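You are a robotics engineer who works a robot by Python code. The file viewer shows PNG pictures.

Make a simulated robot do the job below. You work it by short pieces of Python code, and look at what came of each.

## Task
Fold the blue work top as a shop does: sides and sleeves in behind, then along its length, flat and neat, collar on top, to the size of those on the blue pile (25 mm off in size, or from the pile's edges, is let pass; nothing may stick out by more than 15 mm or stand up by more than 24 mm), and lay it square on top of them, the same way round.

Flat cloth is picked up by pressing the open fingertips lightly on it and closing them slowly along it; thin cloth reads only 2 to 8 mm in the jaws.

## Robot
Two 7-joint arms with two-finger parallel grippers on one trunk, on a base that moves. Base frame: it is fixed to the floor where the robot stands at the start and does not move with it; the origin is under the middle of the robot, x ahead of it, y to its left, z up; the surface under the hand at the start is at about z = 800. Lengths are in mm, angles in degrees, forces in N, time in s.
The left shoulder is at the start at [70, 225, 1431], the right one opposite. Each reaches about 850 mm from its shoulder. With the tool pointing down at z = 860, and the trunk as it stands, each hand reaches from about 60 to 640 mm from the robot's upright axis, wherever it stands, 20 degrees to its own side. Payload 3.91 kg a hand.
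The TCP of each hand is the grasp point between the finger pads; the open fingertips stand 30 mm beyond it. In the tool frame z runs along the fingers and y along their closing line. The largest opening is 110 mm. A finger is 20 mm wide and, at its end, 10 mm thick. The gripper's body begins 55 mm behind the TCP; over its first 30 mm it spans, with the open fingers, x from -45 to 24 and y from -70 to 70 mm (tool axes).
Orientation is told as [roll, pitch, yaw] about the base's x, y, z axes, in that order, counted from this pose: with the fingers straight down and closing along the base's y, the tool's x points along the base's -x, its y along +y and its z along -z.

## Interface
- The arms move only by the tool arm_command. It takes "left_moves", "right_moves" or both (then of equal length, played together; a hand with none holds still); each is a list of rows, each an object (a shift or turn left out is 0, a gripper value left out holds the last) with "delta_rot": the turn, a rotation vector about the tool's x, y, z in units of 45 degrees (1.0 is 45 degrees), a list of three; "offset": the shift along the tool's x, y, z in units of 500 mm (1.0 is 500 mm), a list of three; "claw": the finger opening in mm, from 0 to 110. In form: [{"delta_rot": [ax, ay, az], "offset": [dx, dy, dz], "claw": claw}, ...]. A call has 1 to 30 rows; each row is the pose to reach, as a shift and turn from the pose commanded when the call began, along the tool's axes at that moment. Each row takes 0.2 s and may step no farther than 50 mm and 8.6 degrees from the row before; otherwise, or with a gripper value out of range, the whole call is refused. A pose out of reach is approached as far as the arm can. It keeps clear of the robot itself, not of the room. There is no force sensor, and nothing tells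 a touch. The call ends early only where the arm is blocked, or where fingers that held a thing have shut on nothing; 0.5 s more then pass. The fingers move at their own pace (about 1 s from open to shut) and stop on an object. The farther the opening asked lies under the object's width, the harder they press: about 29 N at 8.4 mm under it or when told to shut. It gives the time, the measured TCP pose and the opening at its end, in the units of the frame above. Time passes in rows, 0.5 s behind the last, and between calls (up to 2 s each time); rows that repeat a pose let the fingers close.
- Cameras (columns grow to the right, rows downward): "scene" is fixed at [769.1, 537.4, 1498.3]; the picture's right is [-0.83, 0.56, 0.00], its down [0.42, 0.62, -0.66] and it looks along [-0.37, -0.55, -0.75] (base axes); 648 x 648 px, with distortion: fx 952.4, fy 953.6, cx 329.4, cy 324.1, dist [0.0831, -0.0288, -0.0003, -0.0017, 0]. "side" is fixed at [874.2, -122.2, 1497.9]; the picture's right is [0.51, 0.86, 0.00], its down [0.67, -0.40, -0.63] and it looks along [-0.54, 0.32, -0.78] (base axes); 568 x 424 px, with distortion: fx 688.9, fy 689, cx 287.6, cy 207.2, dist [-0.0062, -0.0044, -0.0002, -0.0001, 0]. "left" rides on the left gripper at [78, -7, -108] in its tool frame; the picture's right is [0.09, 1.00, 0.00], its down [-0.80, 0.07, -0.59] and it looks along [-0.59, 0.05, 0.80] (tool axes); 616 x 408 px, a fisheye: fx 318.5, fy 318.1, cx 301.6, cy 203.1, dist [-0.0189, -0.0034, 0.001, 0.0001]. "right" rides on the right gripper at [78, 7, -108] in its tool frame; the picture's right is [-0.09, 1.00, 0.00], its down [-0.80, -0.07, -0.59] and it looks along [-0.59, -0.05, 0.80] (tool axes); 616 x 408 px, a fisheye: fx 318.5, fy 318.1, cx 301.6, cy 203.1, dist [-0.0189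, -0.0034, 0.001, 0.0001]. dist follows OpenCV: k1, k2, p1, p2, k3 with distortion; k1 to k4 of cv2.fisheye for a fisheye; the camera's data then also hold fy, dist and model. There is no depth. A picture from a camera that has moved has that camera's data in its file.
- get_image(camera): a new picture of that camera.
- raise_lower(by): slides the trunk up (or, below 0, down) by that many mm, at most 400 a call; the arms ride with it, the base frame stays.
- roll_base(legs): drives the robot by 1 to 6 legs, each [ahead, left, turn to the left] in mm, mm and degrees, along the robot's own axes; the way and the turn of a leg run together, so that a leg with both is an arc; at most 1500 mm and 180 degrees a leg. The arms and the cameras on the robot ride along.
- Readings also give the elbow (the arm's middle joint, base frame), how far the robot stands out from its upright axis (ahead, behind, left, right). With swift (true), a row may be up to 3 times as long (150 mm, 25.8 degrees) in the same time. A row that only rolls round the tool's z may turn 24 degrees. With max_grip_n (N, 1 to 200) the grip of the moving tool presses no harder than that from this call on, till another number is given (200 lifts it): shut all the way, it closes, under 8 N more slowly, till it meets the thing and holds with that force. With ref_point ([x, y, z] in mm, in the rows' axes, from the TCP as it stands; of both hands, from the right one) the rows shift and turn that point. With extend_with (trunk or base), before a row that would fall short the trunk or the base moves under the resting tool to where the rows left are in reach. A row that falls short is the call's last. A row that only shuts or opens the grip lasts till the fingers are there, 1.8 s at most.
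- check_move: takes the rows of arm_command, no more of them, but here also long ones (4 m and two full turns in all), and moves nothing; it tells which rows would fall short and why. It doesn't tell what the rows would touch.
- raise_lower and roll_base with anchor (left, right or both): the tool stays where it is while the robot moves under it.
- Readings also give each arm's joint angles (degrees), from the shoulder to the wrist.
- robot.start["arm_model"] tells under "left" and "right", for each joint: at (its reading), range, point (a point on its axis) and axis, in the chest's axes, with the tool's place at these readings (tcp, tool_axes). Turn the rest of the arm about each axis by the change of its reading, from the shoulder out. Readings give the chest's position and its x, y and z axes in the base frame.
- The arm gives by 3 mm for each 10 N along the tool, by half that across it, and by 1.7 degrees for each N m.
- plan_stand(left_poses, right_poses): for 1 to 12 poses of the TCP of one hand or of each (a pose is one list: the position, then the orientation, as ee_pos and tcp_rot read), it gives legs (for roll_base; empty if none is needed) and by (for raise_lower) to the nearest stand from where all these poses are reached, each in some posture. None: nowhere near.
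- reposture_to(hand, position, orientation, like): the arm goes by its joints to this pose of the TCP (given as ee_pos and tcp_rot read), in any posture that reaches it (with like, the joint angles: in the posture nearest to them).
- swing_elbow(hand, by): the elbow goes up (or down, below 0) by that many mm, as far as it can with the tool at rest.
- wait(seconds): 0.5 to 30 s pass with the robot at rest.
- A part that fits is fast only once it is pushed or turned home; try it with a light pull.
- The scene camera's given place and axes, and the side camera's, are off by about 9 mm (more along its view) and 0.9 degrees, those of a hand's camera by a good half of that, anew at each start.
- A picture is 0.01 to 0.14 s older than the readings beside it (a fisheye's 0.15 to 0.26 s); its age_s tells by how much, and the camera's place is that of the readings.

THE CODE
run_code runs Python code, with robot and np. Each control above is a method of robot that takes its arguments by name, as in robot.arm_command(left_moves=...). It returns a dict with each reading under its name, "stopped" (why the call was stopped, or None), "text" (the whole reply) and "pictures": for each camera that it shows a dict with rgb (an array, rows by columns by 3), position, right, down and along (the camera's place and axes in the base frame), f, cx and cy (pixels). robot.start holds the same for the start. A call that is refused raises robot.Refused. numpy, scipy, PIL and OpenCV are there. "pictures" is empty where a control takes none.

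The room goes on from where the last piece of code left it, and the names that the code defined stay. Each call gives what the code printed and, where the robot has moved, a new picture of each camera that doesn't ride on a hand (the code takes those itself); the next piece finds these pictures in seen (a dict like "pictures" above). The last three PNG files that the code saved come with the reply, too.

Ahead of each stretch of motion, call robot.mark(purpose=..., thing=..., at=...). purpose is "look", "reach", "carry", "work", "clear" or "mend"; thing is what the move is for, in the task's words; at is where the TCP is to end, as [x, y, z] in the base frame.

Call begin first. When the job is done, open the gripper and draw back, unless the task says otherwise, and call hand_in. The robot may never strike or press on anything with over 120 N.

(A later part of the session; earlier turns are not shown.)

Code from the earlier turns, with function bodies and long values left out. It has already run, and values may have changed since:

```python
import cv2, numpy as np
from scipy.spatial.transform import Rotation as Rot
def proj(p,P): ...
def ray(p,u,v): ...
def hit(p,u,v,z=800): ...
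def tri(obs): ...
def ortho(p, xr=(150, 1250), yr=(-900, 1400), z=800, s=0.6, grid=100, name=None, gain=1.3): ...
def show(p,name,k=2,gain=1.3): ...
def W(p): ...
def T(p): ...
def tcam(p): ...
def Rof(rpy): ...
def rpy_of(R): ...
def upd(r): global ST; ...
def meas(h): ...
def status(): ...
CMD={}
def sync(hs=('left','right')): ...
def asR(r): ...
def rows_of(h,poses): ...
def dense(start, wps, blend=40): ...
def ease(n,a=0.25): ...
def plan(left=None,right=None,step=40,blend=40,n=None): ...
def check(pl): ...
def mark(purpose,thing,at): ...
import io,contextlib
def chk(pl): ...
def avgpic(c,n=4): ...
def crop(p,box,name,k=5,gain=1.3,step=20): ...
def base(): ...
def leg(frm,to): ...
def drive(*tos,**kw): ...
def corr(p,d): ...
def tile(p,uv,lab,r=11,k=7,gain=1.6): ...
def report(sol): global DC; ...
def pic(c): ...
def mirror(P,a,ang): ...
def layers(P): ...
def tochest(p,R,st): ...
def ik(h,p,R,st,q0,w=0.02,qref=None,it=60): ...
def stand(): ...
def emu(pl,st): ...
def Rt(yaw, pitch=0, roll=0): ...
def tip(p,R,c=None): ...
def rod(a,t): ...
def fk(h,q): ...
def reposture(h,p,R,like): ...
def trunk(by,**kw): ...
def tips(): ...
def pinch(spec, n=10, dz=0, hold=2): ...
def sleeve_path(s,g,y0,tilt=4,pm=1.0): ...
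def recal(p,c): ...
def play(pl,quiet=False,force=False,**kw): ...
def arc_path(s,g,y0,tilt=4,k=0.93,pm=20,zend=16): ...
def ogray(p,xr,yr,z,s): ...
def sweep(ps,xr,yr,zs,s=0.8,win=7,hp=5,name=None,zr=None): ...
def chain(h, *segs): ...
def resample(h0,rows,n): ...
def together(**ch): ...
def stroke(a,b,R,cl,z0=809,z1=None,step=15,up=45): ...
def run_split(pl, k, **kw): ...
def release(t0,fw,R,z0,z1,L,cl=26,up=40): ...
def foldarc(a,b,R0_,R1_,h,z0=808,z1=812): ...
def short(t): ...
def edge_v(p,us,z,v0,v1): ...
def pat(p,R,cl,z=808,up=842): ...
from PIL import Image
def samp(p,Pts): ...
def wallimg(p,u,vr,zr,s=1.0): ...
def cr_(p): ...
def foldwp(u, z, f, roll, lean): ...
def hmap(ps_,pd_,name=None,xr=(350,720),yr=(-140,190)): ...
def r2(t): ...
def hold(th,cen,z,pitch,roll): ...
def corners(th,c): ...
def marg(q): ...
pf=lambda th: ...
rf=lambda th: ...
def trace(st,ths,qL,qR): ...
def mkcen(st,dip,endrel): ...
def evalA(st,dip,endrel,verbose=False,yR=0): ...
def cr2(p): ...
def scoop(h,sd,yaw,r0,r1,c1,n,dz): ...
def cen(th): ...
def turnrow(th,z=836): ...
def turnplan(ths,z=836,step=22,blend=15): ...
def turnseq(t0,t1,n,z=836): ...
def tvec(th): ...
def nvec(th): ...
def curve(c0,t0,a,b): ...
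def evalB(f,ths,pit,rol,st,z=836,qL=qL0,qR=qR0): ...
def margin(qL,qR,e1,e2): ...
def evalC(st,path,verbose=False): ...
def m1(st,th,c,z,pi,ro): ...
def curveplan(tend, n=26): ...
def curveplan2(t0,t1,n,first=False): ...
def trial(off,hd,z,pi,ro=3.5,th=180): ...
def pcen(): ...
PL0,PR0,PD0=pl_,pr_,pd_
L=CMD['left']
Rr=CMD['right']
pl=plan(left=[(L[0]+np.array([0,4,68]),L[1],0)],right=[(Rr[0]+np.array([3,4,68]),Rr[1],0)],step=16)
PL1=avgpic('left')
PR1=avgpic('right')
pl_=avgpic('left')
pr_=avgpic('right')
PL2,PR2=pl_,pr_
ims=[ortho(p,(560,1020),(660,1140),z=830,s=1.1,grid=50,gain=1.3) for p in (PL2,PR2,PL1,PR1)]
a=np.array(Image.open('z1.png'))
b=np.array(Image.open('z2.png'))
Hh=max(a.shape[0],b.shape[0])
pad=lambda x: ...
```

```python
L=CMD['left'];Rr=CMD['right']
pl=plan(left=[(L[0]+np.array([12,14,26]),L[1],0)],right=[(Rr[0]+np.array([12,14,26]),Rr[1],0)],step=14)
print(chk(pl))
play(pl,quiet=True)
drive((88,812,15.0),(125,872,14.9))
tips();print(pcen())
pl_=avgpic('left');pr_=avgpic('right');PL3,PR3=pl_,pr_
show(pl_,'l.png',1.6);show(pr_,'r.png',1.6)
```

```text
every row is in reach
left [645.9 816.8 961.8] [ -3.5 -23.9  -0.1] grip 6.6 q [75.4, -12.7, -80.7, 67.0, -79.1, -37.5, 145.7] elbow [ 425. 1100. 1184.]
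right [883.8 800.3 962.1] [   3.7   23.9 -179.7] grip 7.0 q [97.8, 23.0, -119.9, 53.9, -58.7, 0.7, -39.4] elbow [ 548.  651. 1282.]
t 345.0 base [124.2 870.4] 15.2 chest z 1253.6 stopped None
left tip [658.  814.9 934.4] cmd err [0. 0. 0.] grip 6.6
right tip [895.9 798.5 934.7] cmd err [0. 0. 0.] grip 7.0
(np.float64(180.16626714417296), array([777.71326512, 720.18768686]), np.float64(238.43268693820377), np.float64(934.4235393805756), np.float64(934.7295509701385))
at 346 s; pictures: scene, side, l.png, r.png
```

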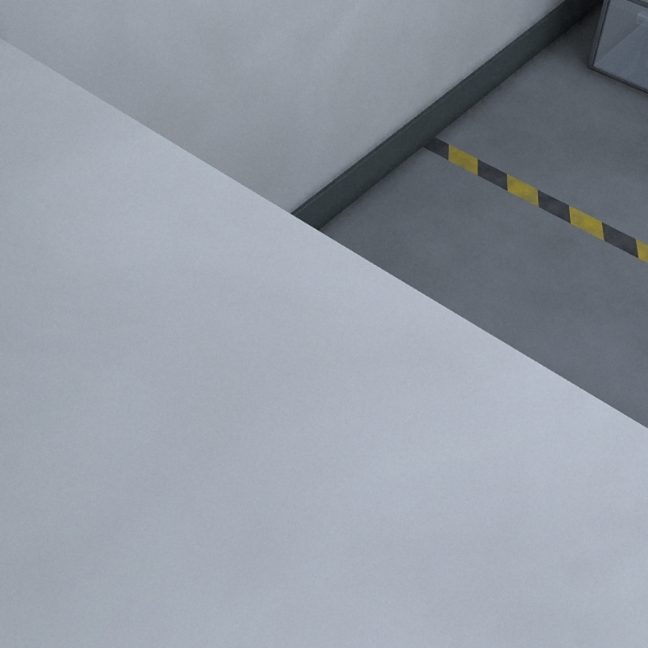

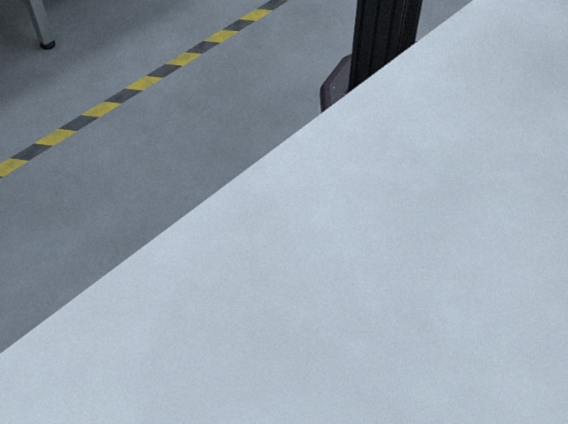

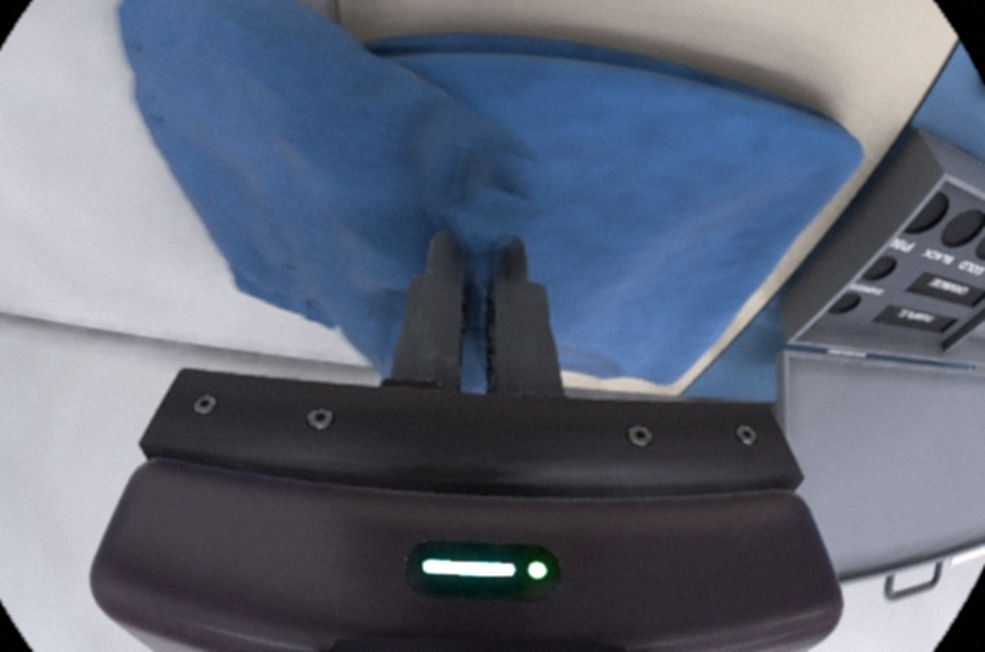

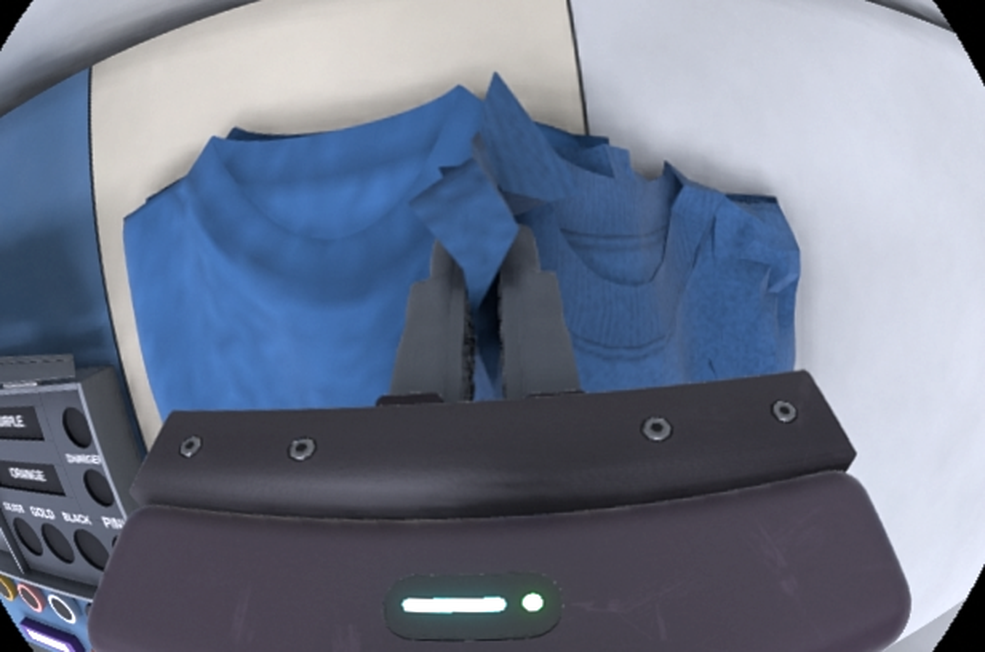

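```python
print('neck tip R',tri([(PR2,223/1.6,12/1.6),(PR3,461/1.6,85/1.6)]))
print('neck tip L',tri([(PR2,46/1.6,92/1.6),(PR3,214/1.6,137/1.6)]))
print('neck tip L low',tri([(PR2,75/1.6,85/1.6),(PR3,235/1.6,127/1.6)]))
print('fold corner L',tri([(PL2,943/1.6,287/1.6),(PL3,863/1.6,152/1.6)]))
with contextlib.redirect_stdout(io.StringIO()):
    Z,Q=sweep([PL2,PL3],(620,990),(780,1060),np.arange(798,880,1.0),s=1.2,win=14,hp=9,name='z1.png')
    Z2,Q2=sweep([PR2,PR3],(620,990),(780,1060),np.arange(798,880,1.0),s=1.2,win=14,hp=9,name='z2.png')
a=np.array(Image.open('z1.png'));b=np.array(Image.open('z2.png'))
Image.fromarray(np.hstack([a,b])).save('z.png')
ims=[ortho(p,(540,1020),(540,1100),z=z,s=0.95,grid=50,gain=1.3) for z in (842,820) for p in (PL3,PR3)]
Image.fromarray(np.vstack([np.hstack(ims[:2]),np.hstack(ims[2:])])).save('o.png')
```

```text
neck tip R (array([977.39498728, 797.51255492, 823.85455   ]), [array([-0.2,  0.6]), array([ 0.2, -0.6])])
neck tip L (array([974.6445486 , 940.52730444, 823.12309104]), [array([-0.2,  0.7]), array([ 0.3, -0.8])])
neck tip L low (array([985.45291484, 941.55907067, 790.74114202]), [array([-0.1,  0.4]), array([ 0.2, -0.5])])
fold corner L (array([ 646.3729129 , 1008.50654715,  837.15285769]), [array([-0.2,  0.2]), array([ 0.3, -0.2])])
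at 346 s; pictures: z2.png, z.png, o.png
```

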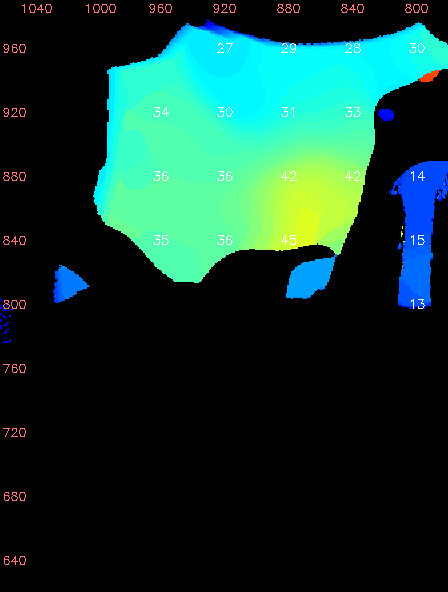

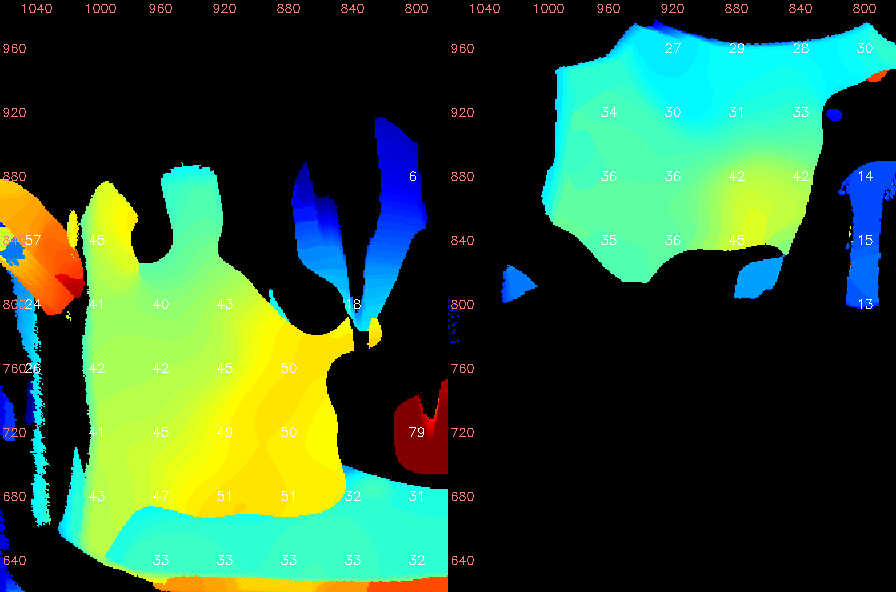

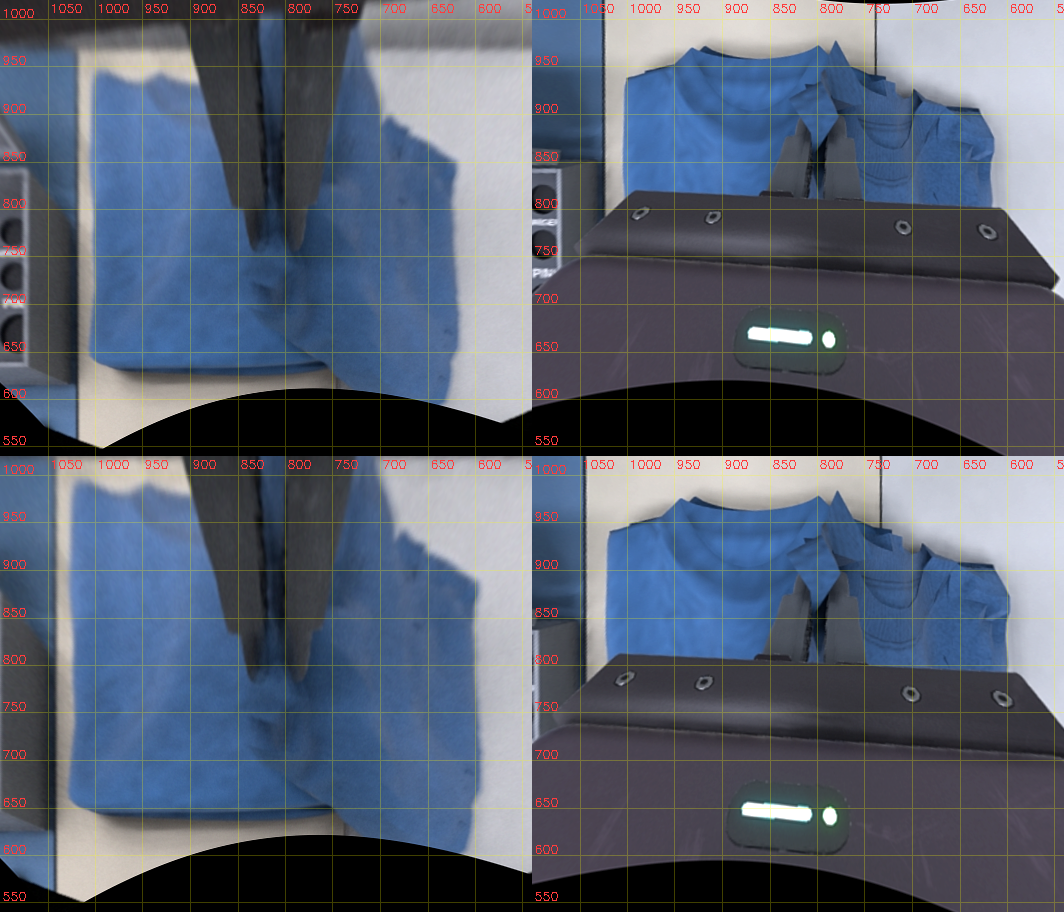

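```python
drive((176,925,15.0))
print(pcen())
def holdrows(wps,n):
    # wps: list of (th,cu,cv,z,pitch,roll); smooth polyline
    A=np.array(wps,float);d=np.r_[0,np.cumsum(np.linalg.norm(np.diff(A[:,1:4],axis=0),axis=1)+2*np.abs(np.diff(A[:,4]))+2*np.abs(np.diff(A[:,5]))+1e-3)]
    pl={'left':[],'right':[]}
    for s in ease(n):
        x=[np.interp(s*d[-1],d,A[:,k]) for k in range(6)]
        a,b=hold(x[0],x[1:3],x[3],x[4],x[5]);pl['left'].append((a[0],a[1],0));pl['right'].append((b[0],b[1],0))
    return pl
th,c,_,z,_=pcen()
pl=holdrows([(th,c[0],c[1],z,24,3.5),(180,822,815,925,24,3.5),(180,812,850,905,24,3.5)],9)
print(chk(pl))
print(chk(holdrows([(th,c[0],c[1],z,24,3.5),(180,812,850,905,24,3.5),(180,807,881,885,24,3.5),(180,807,886,865,24,3.5)],12)))
```

```text
left [699.4 871.  961.1] [ -3.5 -23.8  -0.2] grip 6.6 q [75.4, -12.6, -80.7, 67.0, -79.0, -37.4, 145.5] elbow [ 478. 1155. 1184.]
right [936.5 853.8 961. ] [   3.8   23.8 -179.8] grip 7.0 q [97.7, 22.6, -119.9, 53.5, -58.7, 0.8, -39.5] elbow [ 600.  706. 1282.]
t 347.7 base [179.4 930. ] 14.9 chest z 1253.5 stopped None
(np.float64(179.96383202959044), array([830.45066819, 773.98100461]), np.float64(237.77340134868643), np.float64(933.7024074909973), np.float64(933.6115569997431))
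every row is in reach
every row is in reach
at 348 s; pictures: scene, side
```

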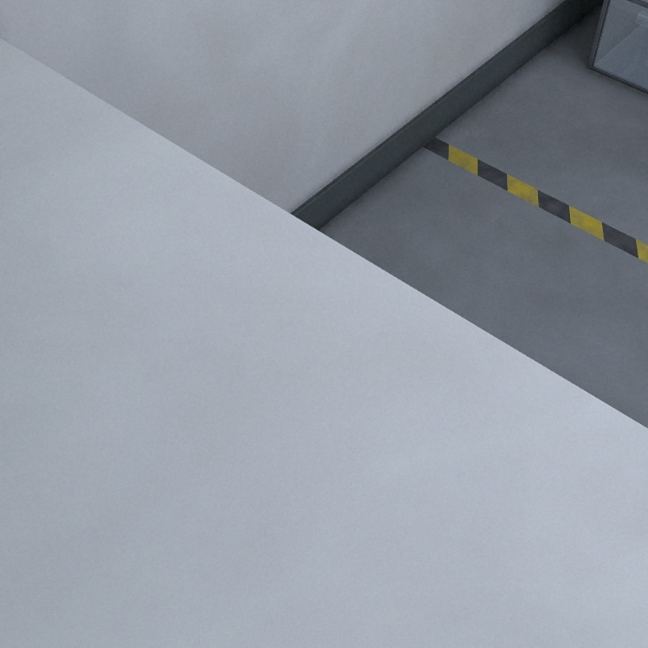

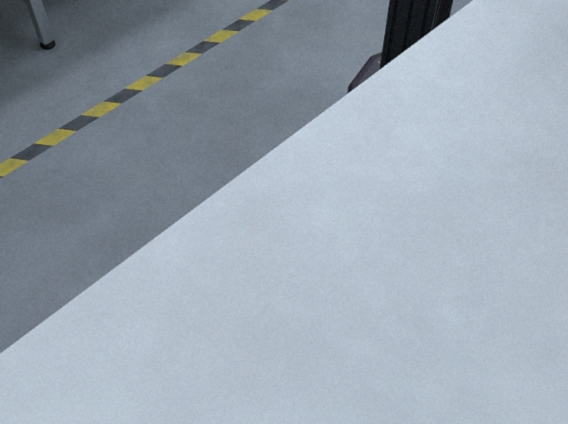

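```python
PL4=avgpic('left');PR4=avgpic('right')
show(PL4,'l.png',1.6);show(PR4,'r.png',1.6)
ims=[ortho(p,(580,1020),(600,1060),z=z,s=1.15,grid=50,gain=1.3) for z in (850,) for p in (PL4,PR4)]
Image.fromarray(np.hstack(ims)).save('o.png')
```

```text
at 349 s; pictures: l.png, r.png, o.png
```

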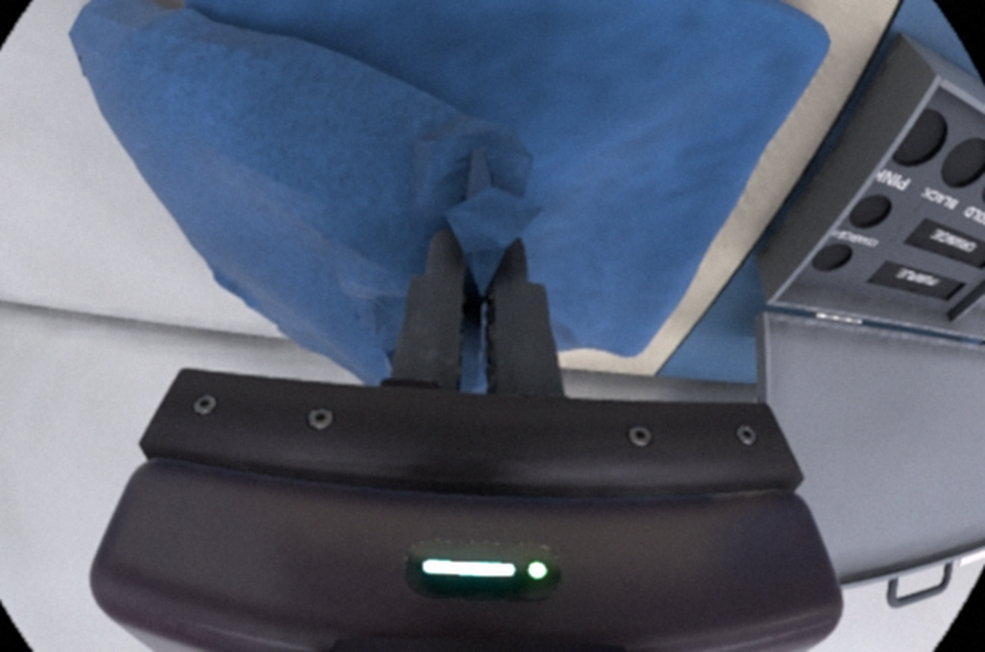

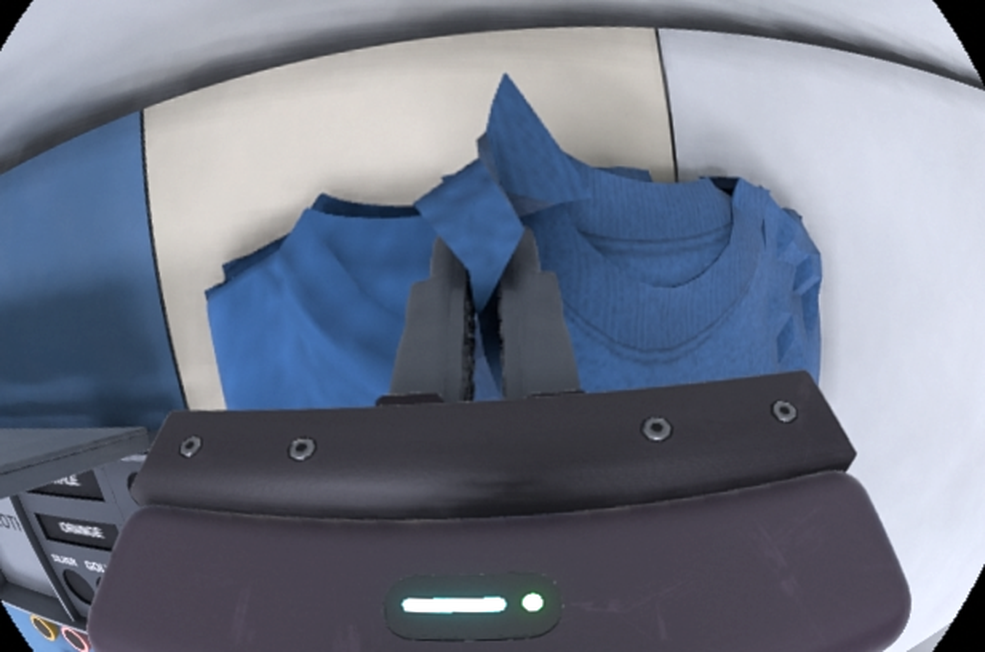

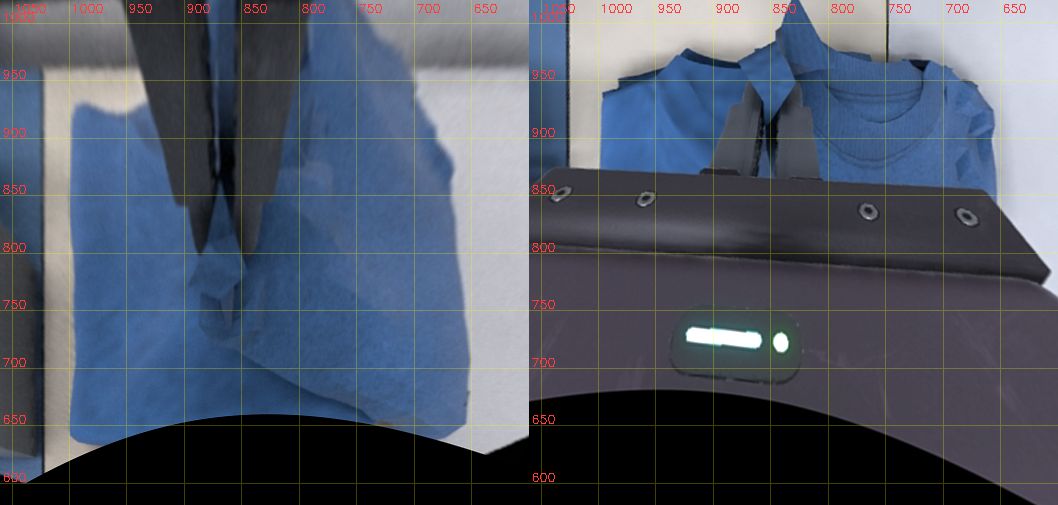

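```python
th,c,_,z,_=pcen()
pl=holdrows([(th,c[0],c[1],z,24,3.5),(180,812,806,922,24,3.5),(180,806,848,898,24,3.5)],10)
play(pl,quiet=True);tips();print(pcen())
PL5=avgpic('left');PR5=avgpic('right')
show(PL5,'l.png',1.6);show(PR5,'r.png',1.6)
ims=[ortho(p,(580,1020),(600,1060),z=z,s=1.15,grid=50,gain=1.3) for z in (860,) for p in (PL5,PR5)]
Image.fromarray(np.hstack(ims)).save('o.png')
```

```text
left tip [686.4 941.6 898.2] cmd err [-1.  -1.3  0.2] grip 6.8
right tip [922.1 924.3 898.7] cmd err [-1.5 -1.7  0.6] grip 7.0
(np.float64(179.92103830387475), array([804.61319517, 846.48702098]), np.float64(236.2954563558901), np.float64(898.2235393805756), np.float64(898.6817703875113))
at 351 s; pictures: scene, side, l.png, r.png, o.png
```

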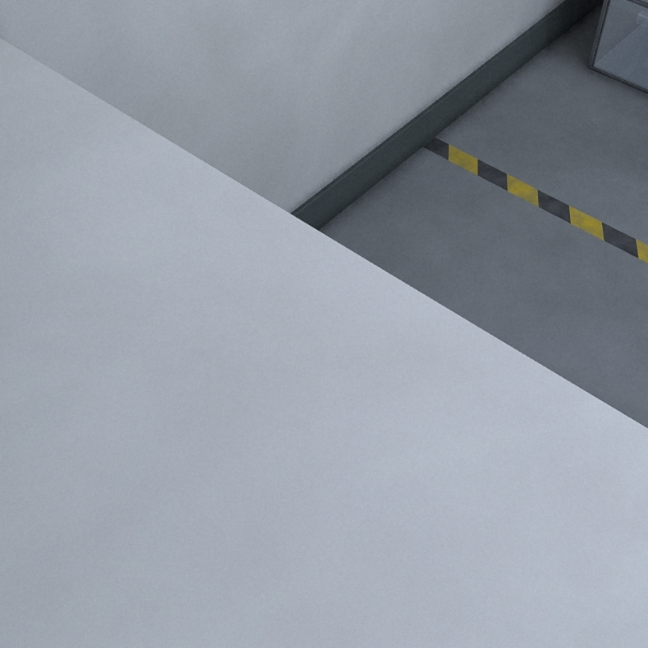

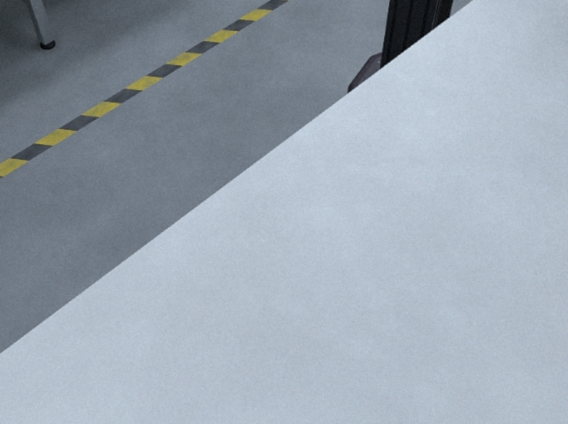

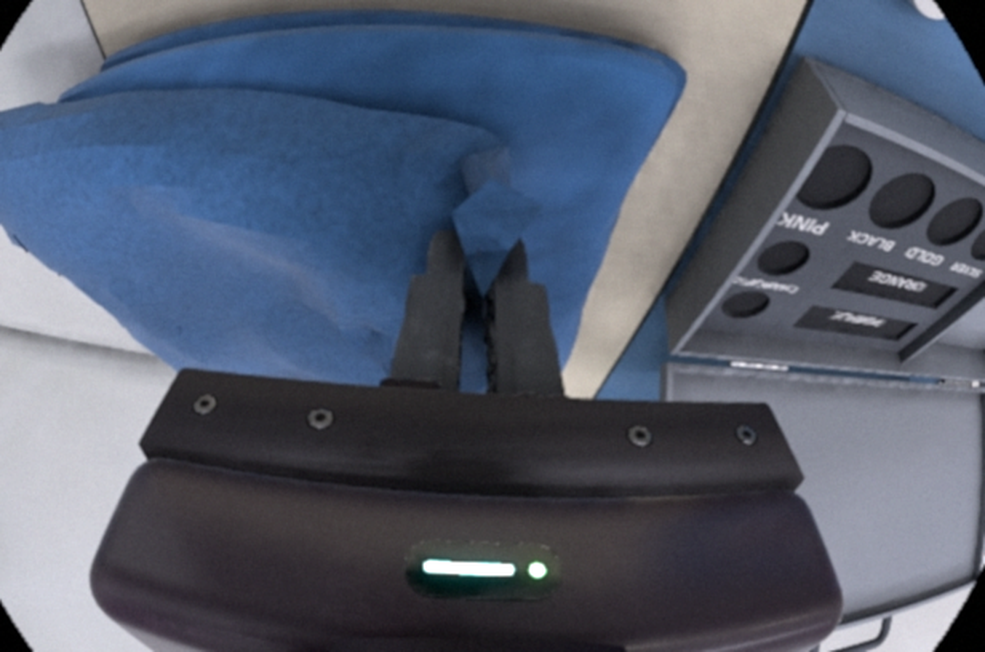

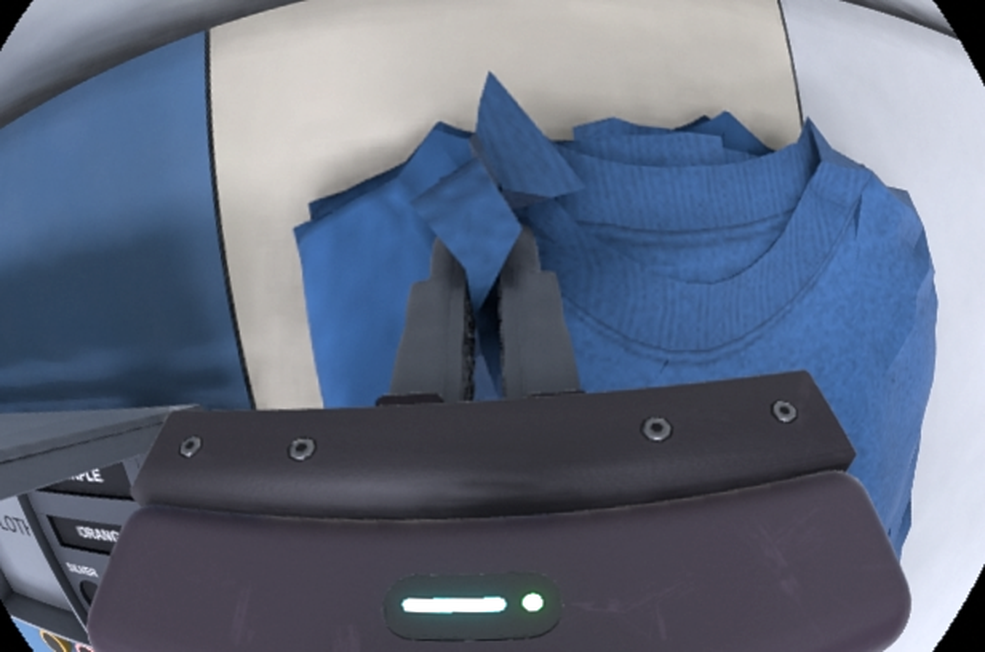

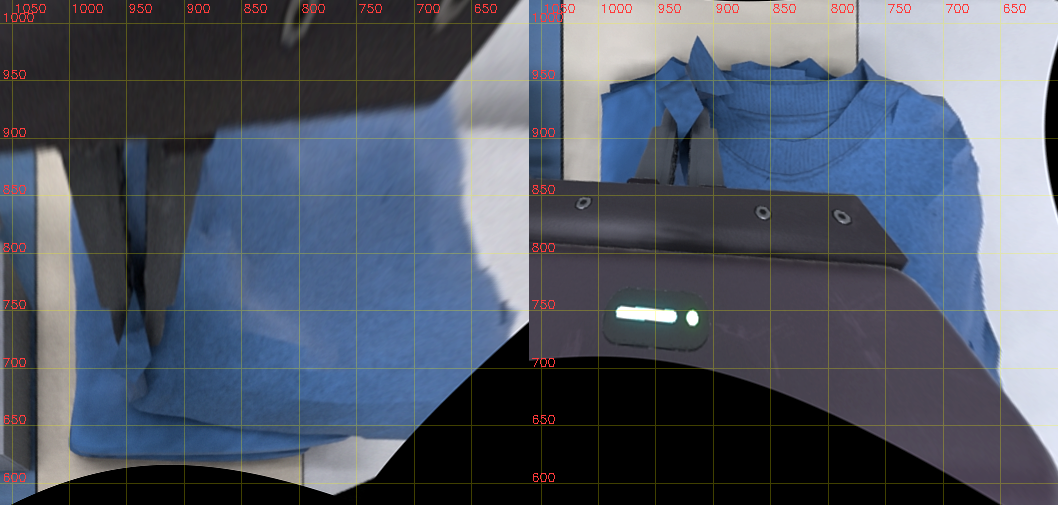

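```python
th,c,_,z,_=pcen()
pl=holdrows([(180,806,848,898,24,3.5),(180,805,866,890,23,6),(180,805,881,874,22,9)],8)
print(chk(pl))
play(pl);tips();print(pcen())
PL6=avgpic('left');PR6=avgpic('right')
show(PL6,'l.png',1.6);show(PR6,'r.png',1.6)
ims=[ortho(p,(580,1020),(600,1060),z=z,s=1.15,grid=50,gain=1.3) for z in (865,) for p in (PL6,PR6)]
Image.fromarray(np.hstack(ims)).save('o.png')
```

```text
every row is in reach
left [674.2 978.7 902.7] [ -9.1 -22.3   0.2] grip 7.0 q [69.6, 12.9, -84.9, 88.4, -66.9, -32.9, 137.8] elbow [ 444. 1282. 1151.]
right [911.6 963.5 902.5] [   8.9   22.2 -179.9] grip 7.2 q [84.6, -6.0, -124.2, 20.2, -63.3, 6.2, -38.2] elbow [ 574.  851. 1214.]
t 353.1 base [179.4 929.9] 14.8 chest z 1252.8 stopped None
left tip [685.4 974.  875.3] cmd err [-1.2 -2.   1.2] grip 7.0
right tip [922.8 958.9 875.1] cmd err [ 0.2 -0.2  1. ] grip 7.2
(np.float64(180.48246348368673), array([805.35928521, 879.91472397]), np.float64(237.89245033586812), np.float64(875.2930544977727), np.float64(875.0583106393387))
at 353 s; pictures: scene, side, l.png, r.png, o.png
```

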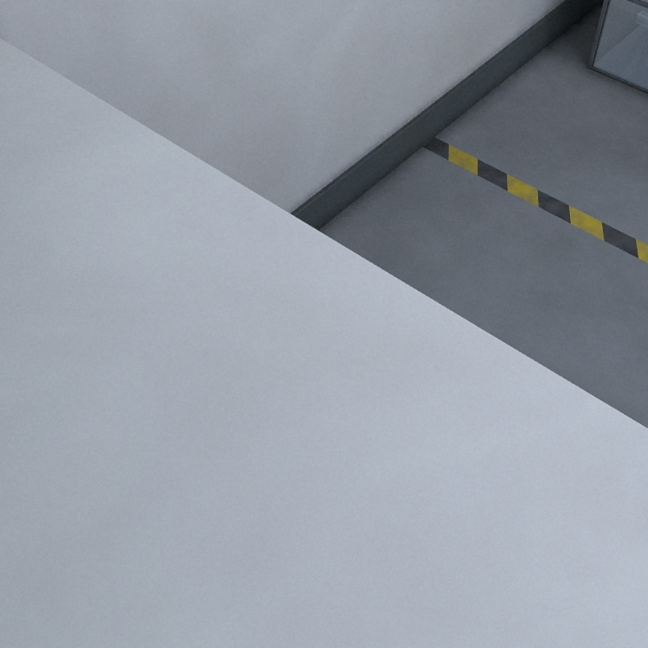

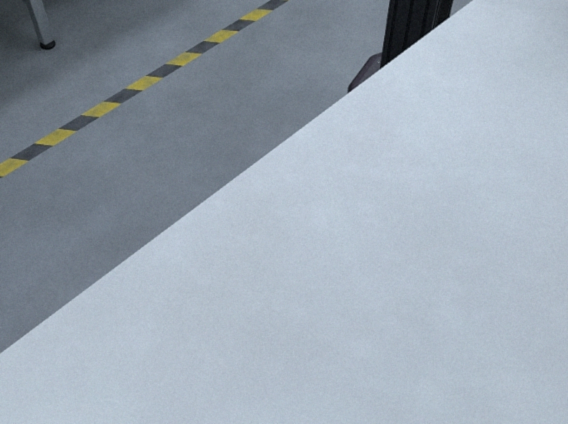

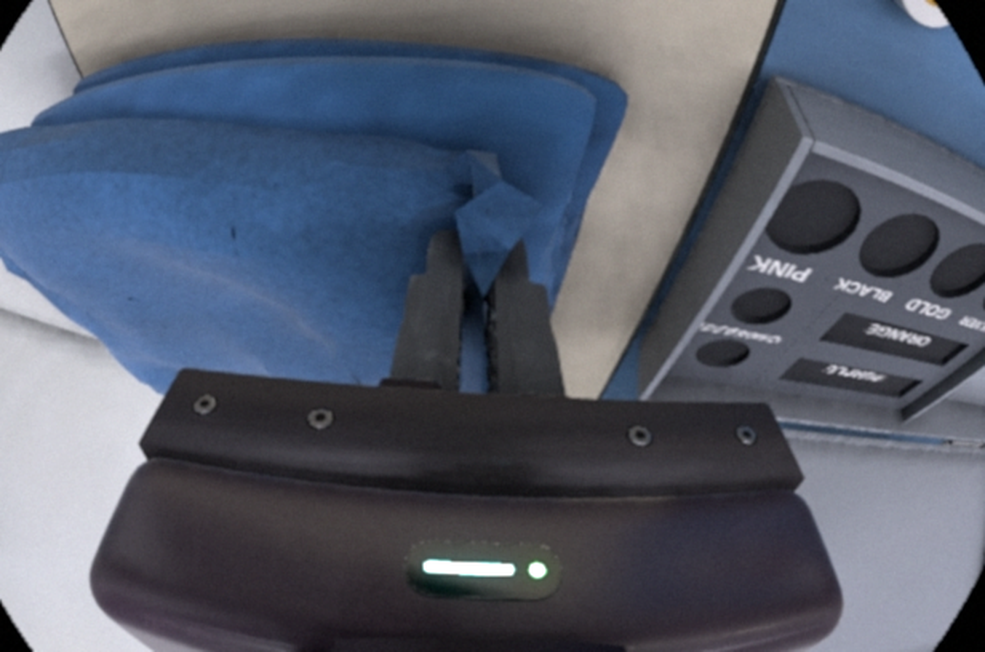

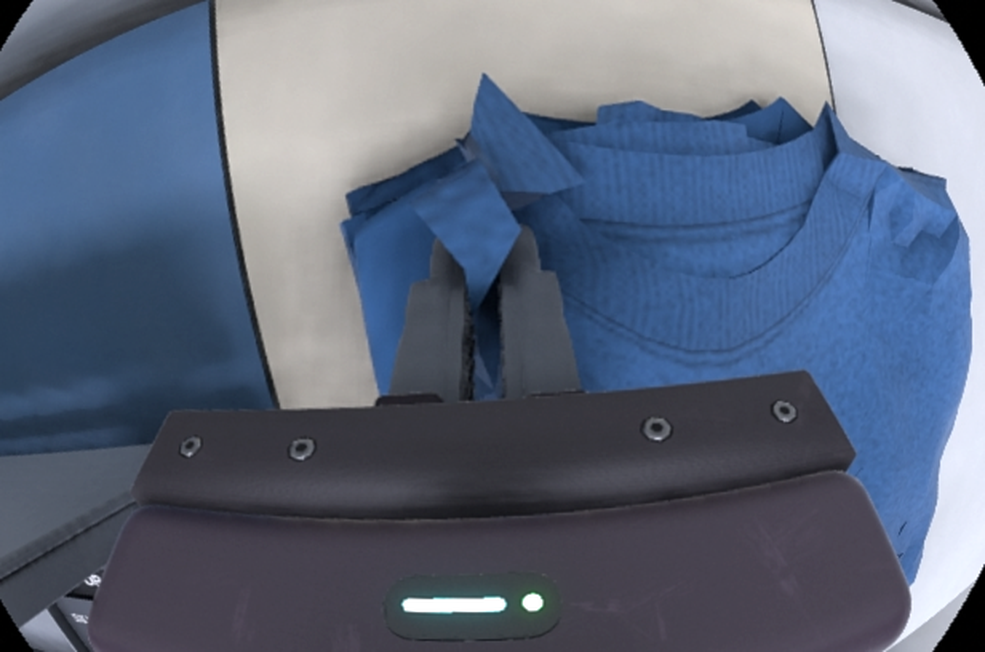

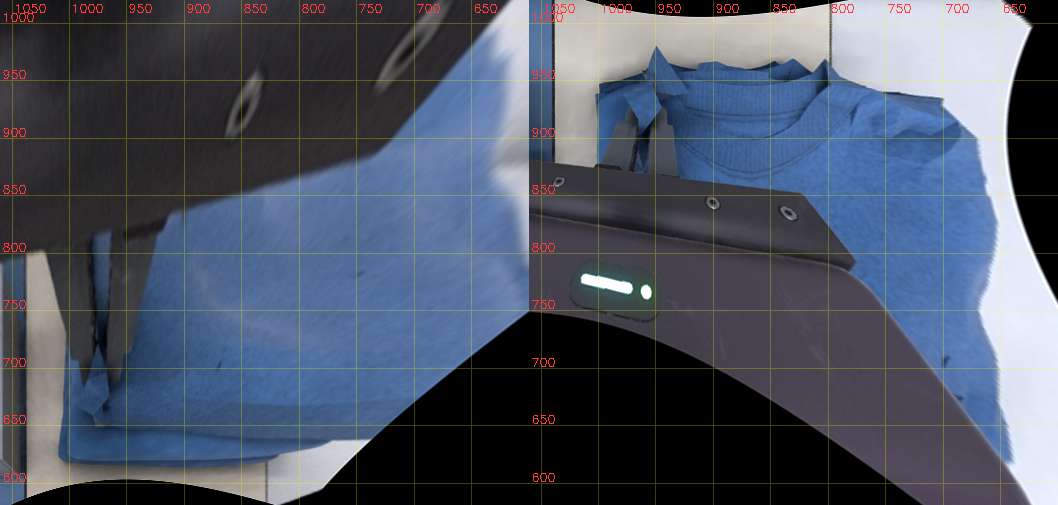

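```python
PL6=avgpic('left',8);PR6=avgpic('right',8)
print(np.round(PL6['position']),np.round(PR6['position']))
crop(PL6,(0,40,200,260),'l.png',4.5,1.7);crop(PR6,(440,40,616,408),'r.png',3,1.5)
with contextlib.redirect_stdout(io.StringIO()):
    Z,Q=sweep([PL6,PR6],(620,900),(660,860),np.arange(840,915,1.0),s=1.6,win=12,hp=7,name='z.png')
```

```text
[557. 992. 976.] [ 939.  975. 1030.]
at 353 s; pictures: l.png, r.png, z.png
```

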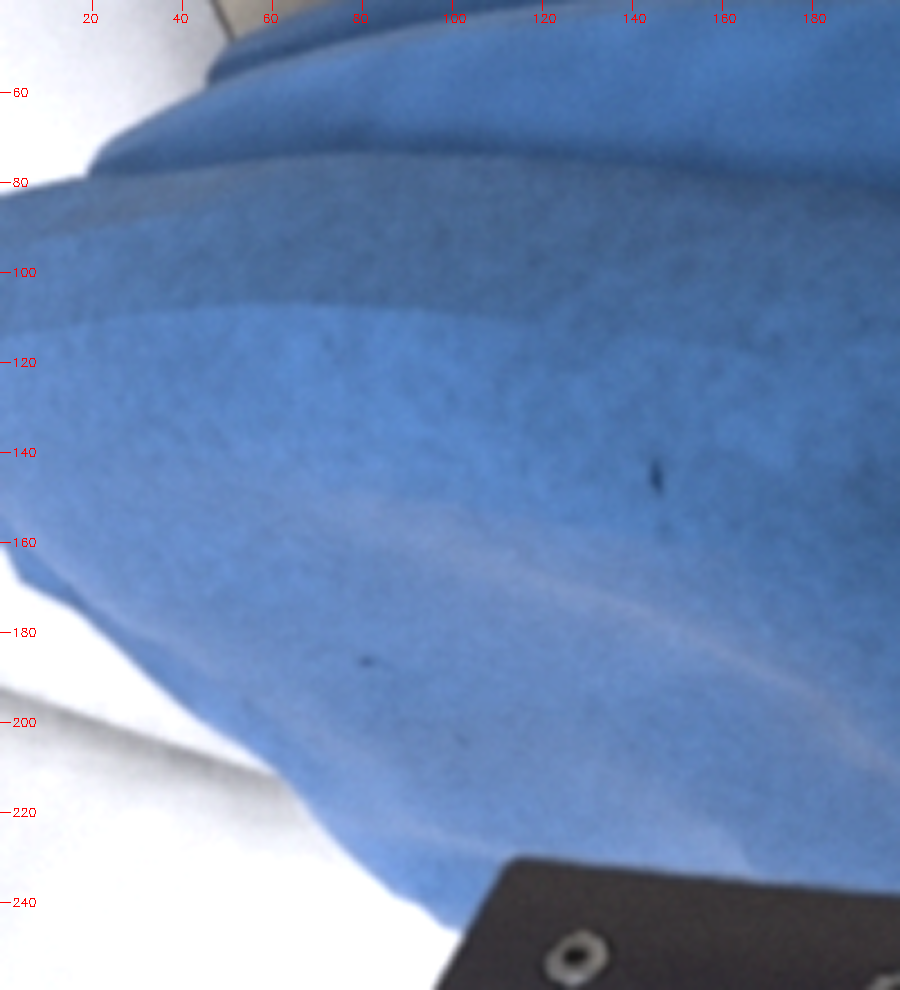

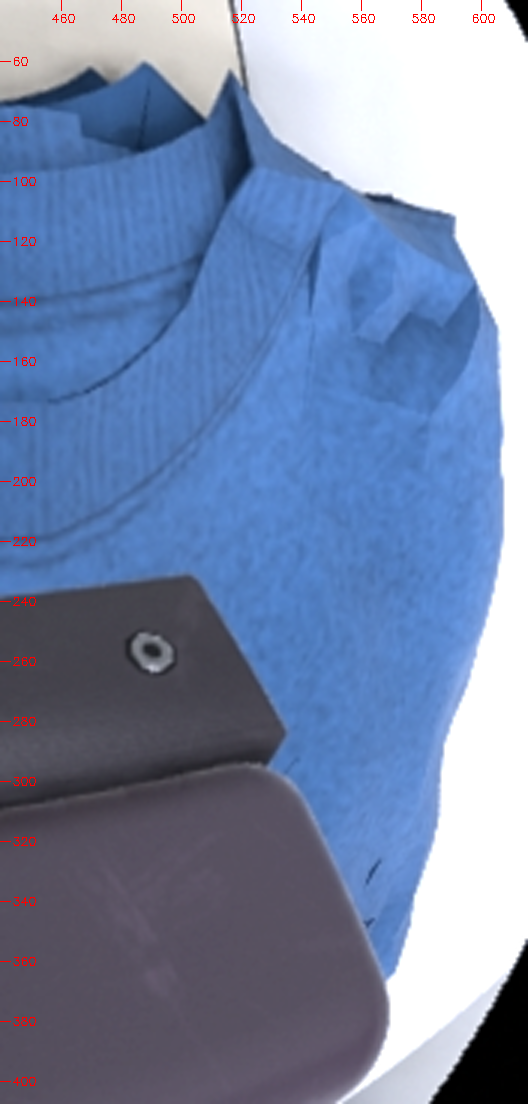

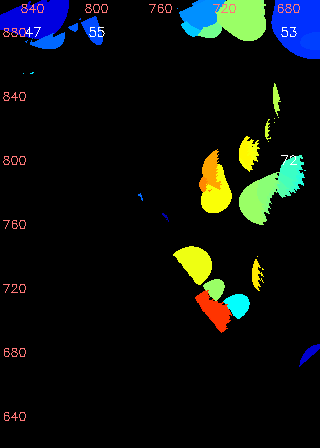

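```python
print(tri([(PL6,81,186.5),(PR6,537,294)]))
print(tri([(PL6,18,172),(PR6,564,330)]))
# silhouette rays of the trailing edge in both cameras, at several heights
def sil(p,rows,side):
    g=p['rgb'].astype(float);b=cv2.GaussianBlur(g[...,2]-g[...,0],(0,0),0.7);out=[]
    for y in rows:
        xs=np.where(b[y]>28)[0]
        out.append((xs.max()+.5 if side>0 else xs.min()-.5,y))
    return out
SR=sil(PR6,range(115,362,15),1);SL=sil(PL6,range(165,245,8),-1)
for z in (865,880,890):
    print(z,'R',[tuple(np.round(hit(PR6,x,y,z)[:2]).astype(int).tolist()) for x,y in SR])
    print(z,'L',[tuple(np.round(hit(PL6,x,y,z)[:2]).astype(int).tolist()) for x,y in SL])
SR0=sil(PR0,range(115,345,15),1)
for z in (815,830,840): print(z,'R0',[tuple(np.round(hit(PR0,x,y,z)[:2]+np.array([86.5,447])).astype(int).tolist()) for x,y in SR0])
print(np.round(PR0['position']))
```

```text
(array([774.36529991, 759.79822945, 864.4186899 ]), [array([ 4.6, -3. ]), array([5.2, 2.1])])
(array([723.86316389, 717.61635174, 886.34355263]), [array([ 6.4, -5.3]), array([6. , 3.6])])
865 R [(932, 700), (918, 689), (904, 673), (889, 668), (874, 664), (858, 661), (842, 655), (825, 649), (808, 651), (792, 655), (775, 657), (759, 664), (740, 664), (715, 655), (690, 649), (666, 647), (636, 641)]
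865 L [(772, 577), (788, 588), (804, 602), (822, 607), (842, 611), (860, 622), (879, 631), (907, 622), (934, 619), (964, 619)]
880 R [(933, 725), (920, 715), (907, 700), (894, 696), (880, 692), (866, 690), (851, 684), (835, 679), (820, 681), (805, 684), (790, 686), (775, 693), (758, 693), (735, 684), (713, 678), (690, 677), (664, 671)]
880 L [(743, 634), (757, 643), (771, 655), (786, 659), (803, 662), (819, 672), (835, 680), (859, 672), (883, 670), (909, 669)]
890 R [(933, 742), (921, 732), (909, 719), (897, 714), (884, 711), (871, 709), (857, 703), (842, 699), (828, 700), (814, 704), (800, 706), (786, 711), (770, 712), (749, 703), (728, 698), (707, 697), (682, 692)]
890 L [(723, 671), (736, 679), (748, 690), (762, 694), (777, 697), (791, 705), (806, 713), (828, 706), (849, 703), (872, 703)]
815 R0 [(943, 738), (931, 725), (918, 712), (905, 706), (892, 707), (879, 707), (865, 707), (851, 707), (836, 703), (821, 702), (806, 704), (791, 705), (774, 706), (757, 707), (739, 706), (717, 702)]
830 R0 [(942, 757), (931, 745), (919, 733), (907, 728), (895, 728), (883, 728), (871, 728), (858, 728), (844, 725), (830, 724), (817, 726), (803, 727), (787, 727), (772, 729), (755, 727), (735, 723)]
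840 R0 [(941, 769), (931, 758), (920, 747), (909, 742), (898, 742), (886, 743), (874, 742), (862, 743), (850, 739), (837, 738), (824, 740), (810, 741), (796, 741), (782, 743), (765, 742), (747, 738)]
[847. 516. 996.]
at 353 s; pictures: none, as the robot has not moved
```

```python
print('lid hinge corner',tri([(PL3,782/1.6,350/1.6),(PL4,759/1.6,313/1.6),(PL5,664/1.6,366/1.6)]))
print('lid top corner',tri([(PL1,912/1.6,585/1.6),(PL2,831/1.6,603/1.6)]))
print('case near top corner',tri([(PL4,941/1.6,83/1.6),(PL5,843/1.6,112/1.6),(PL6,810/1.6,139/1.6)]))
print('case near foot',tri([(PL4,903/1.6,32/1.6),(PL5,803/1.6,57/1.6),(PL6,778/1.6,77/1.6)]))
print('pile corner proj',proj(PL6,np.array([660,732,829.])),proj(PL6,np.array([646,1008.5,837.])))
for nm,a,b in [('neck tip',(808,118),(828,104)),('hem step',(720,135),(746,125))]:
    for dv in (30,34,38):
        P5=dict(PR5);P5['position']=np.array(PR5['position'])+np.array([0.7,dv,0])
        print(nm,dv,np.round(tri([(P5,a[0]/1.6,a[1]/1.6),(PR6,b[0]/1.6,b[1]/1.6)])[0]))
```

```text
lid hinge corner (array([ 851.81378537, 1070.71844819,  845.5125187 ]), [array([-0.4,  0.8]), array([0.9, 0.3]), array([-0.5, -1.4])])
lid top corner (array([ 924.24342712, 1094.98478512, 1043.65561114]), [array([-0. , -0.7]), array([0. , 0.8])])
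case near top corner (array([ 636.79702236, 1076.45430082,  840.7520361 ]), [array([-0.6, -2.2]), array([0.4, 1. ]), array([0.5, 2.1])])
case near foot (array([ 634.10500771, 1072.03499229,  804.07186935]), [array([-0.3,  0.8]), array([ 1.6, -0.4]), array([-1.4, -0.8])])
pile corner proj [33.50746423 72.94149028] [379.67189278  67.19084274]
neck tip 30 [966. 814. 876.]
neck tip 34 [963. 830. 892.]
neck tip 38 [960. 847. 908.]
hem step 30 [957. 860. 876.]
hem step 34 [955. 874. 895.]
hem step 38 [952. 888. 914.]
at 353 s; pictures: none, as the robot has not moved
```

```python
def openout(h,sd,R1,c0,c1,n,dz,dv=0):
    p,R,c=CMD[h]
    inner=p+30*R[:,2]+sd*R[:,1]*5
    key=Rot.from_matrix(np.stack([R,R1]));from scipy.spatial.transform import Slerp;sl=Slerp([0,1],key)
    seq=[]
    for i in range(1,n+1):
        s=i/n;ci=c0+(c1-c0)*s;Ri=sl(s).as_matrix()
        pi=inner+np.array([0,dv*s,dz*min(1,2*s)])-sd*Ri[:,1]*max(ci,10)/2-30*Ri[:,2]
        seq.append((pi,Ri,ci))
    return seq
pl={'left':openout('left',-1,Rt(0,-22,-6),8,62,7,-3),'right':openout('right',1,Rt(180,27,2),8,56,7,-4)}
print(chk(pl))
for h in pl: print(h,np.round(pl[h][-1][0]+30*pl[h][-1][1][:,2]))
```

```text
every row is in reach
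left [ 687. 1002.  869.]
right [923. 982. 870.]
at 353 s; pictures: scene, side
```

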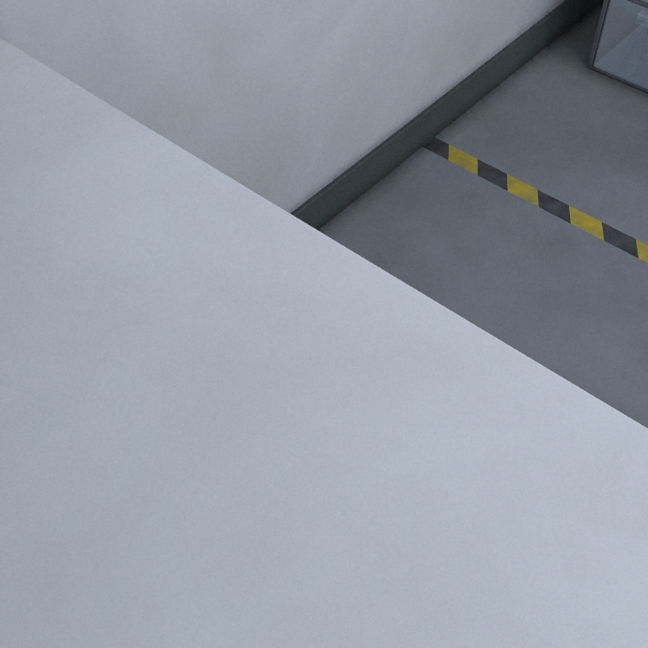

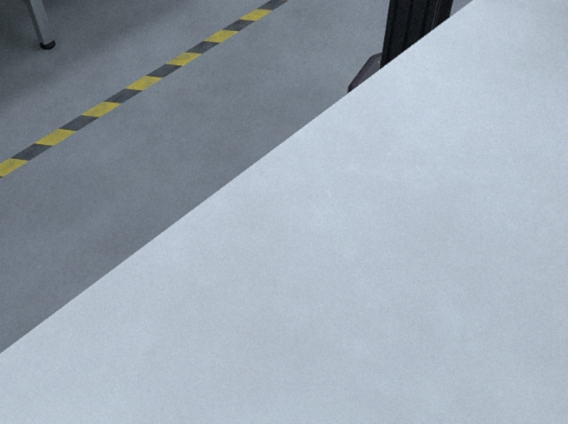

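```python
mark('clear','folded blue work top on the pile',pl['left'][-1][0])
play(pl);tips()
PL7=avgpic('left');PR7=avgpic('right')
show(PL7,'l.png',1.6);show(PR7,'r.png',1.6)
```

```text
left [ 675.3 1003.2  896.8] [ -6.1 -21.9  -0.1] grip 62.5 q [70.4, 14.5, -86.1, 88.5, -68.2, -33.1, 137.9] elbow [ 441. 1290. 1156.]
right [907.7 980.7 897.2] [   2.    26.8 -180. ] grip 56.1 q [84.5, 6.7, -108.5, 40.2, -57.8, -11.6, -38.8] elbow [ 594.  790. 1218.]
t 355.7 base [179.4 929.9] 14.8 chest z 1253.2 stopped None
left tip [ 686.4 1000.   869.1] cmd err [-1.  -1.8  0.4] grip 62.5
right tip [921.2 979.7 870.4] cmd err [-1.4 -2.4  0.6] grip 56.1
at 356 s; pictures: scene, side, l.png, r.png
```

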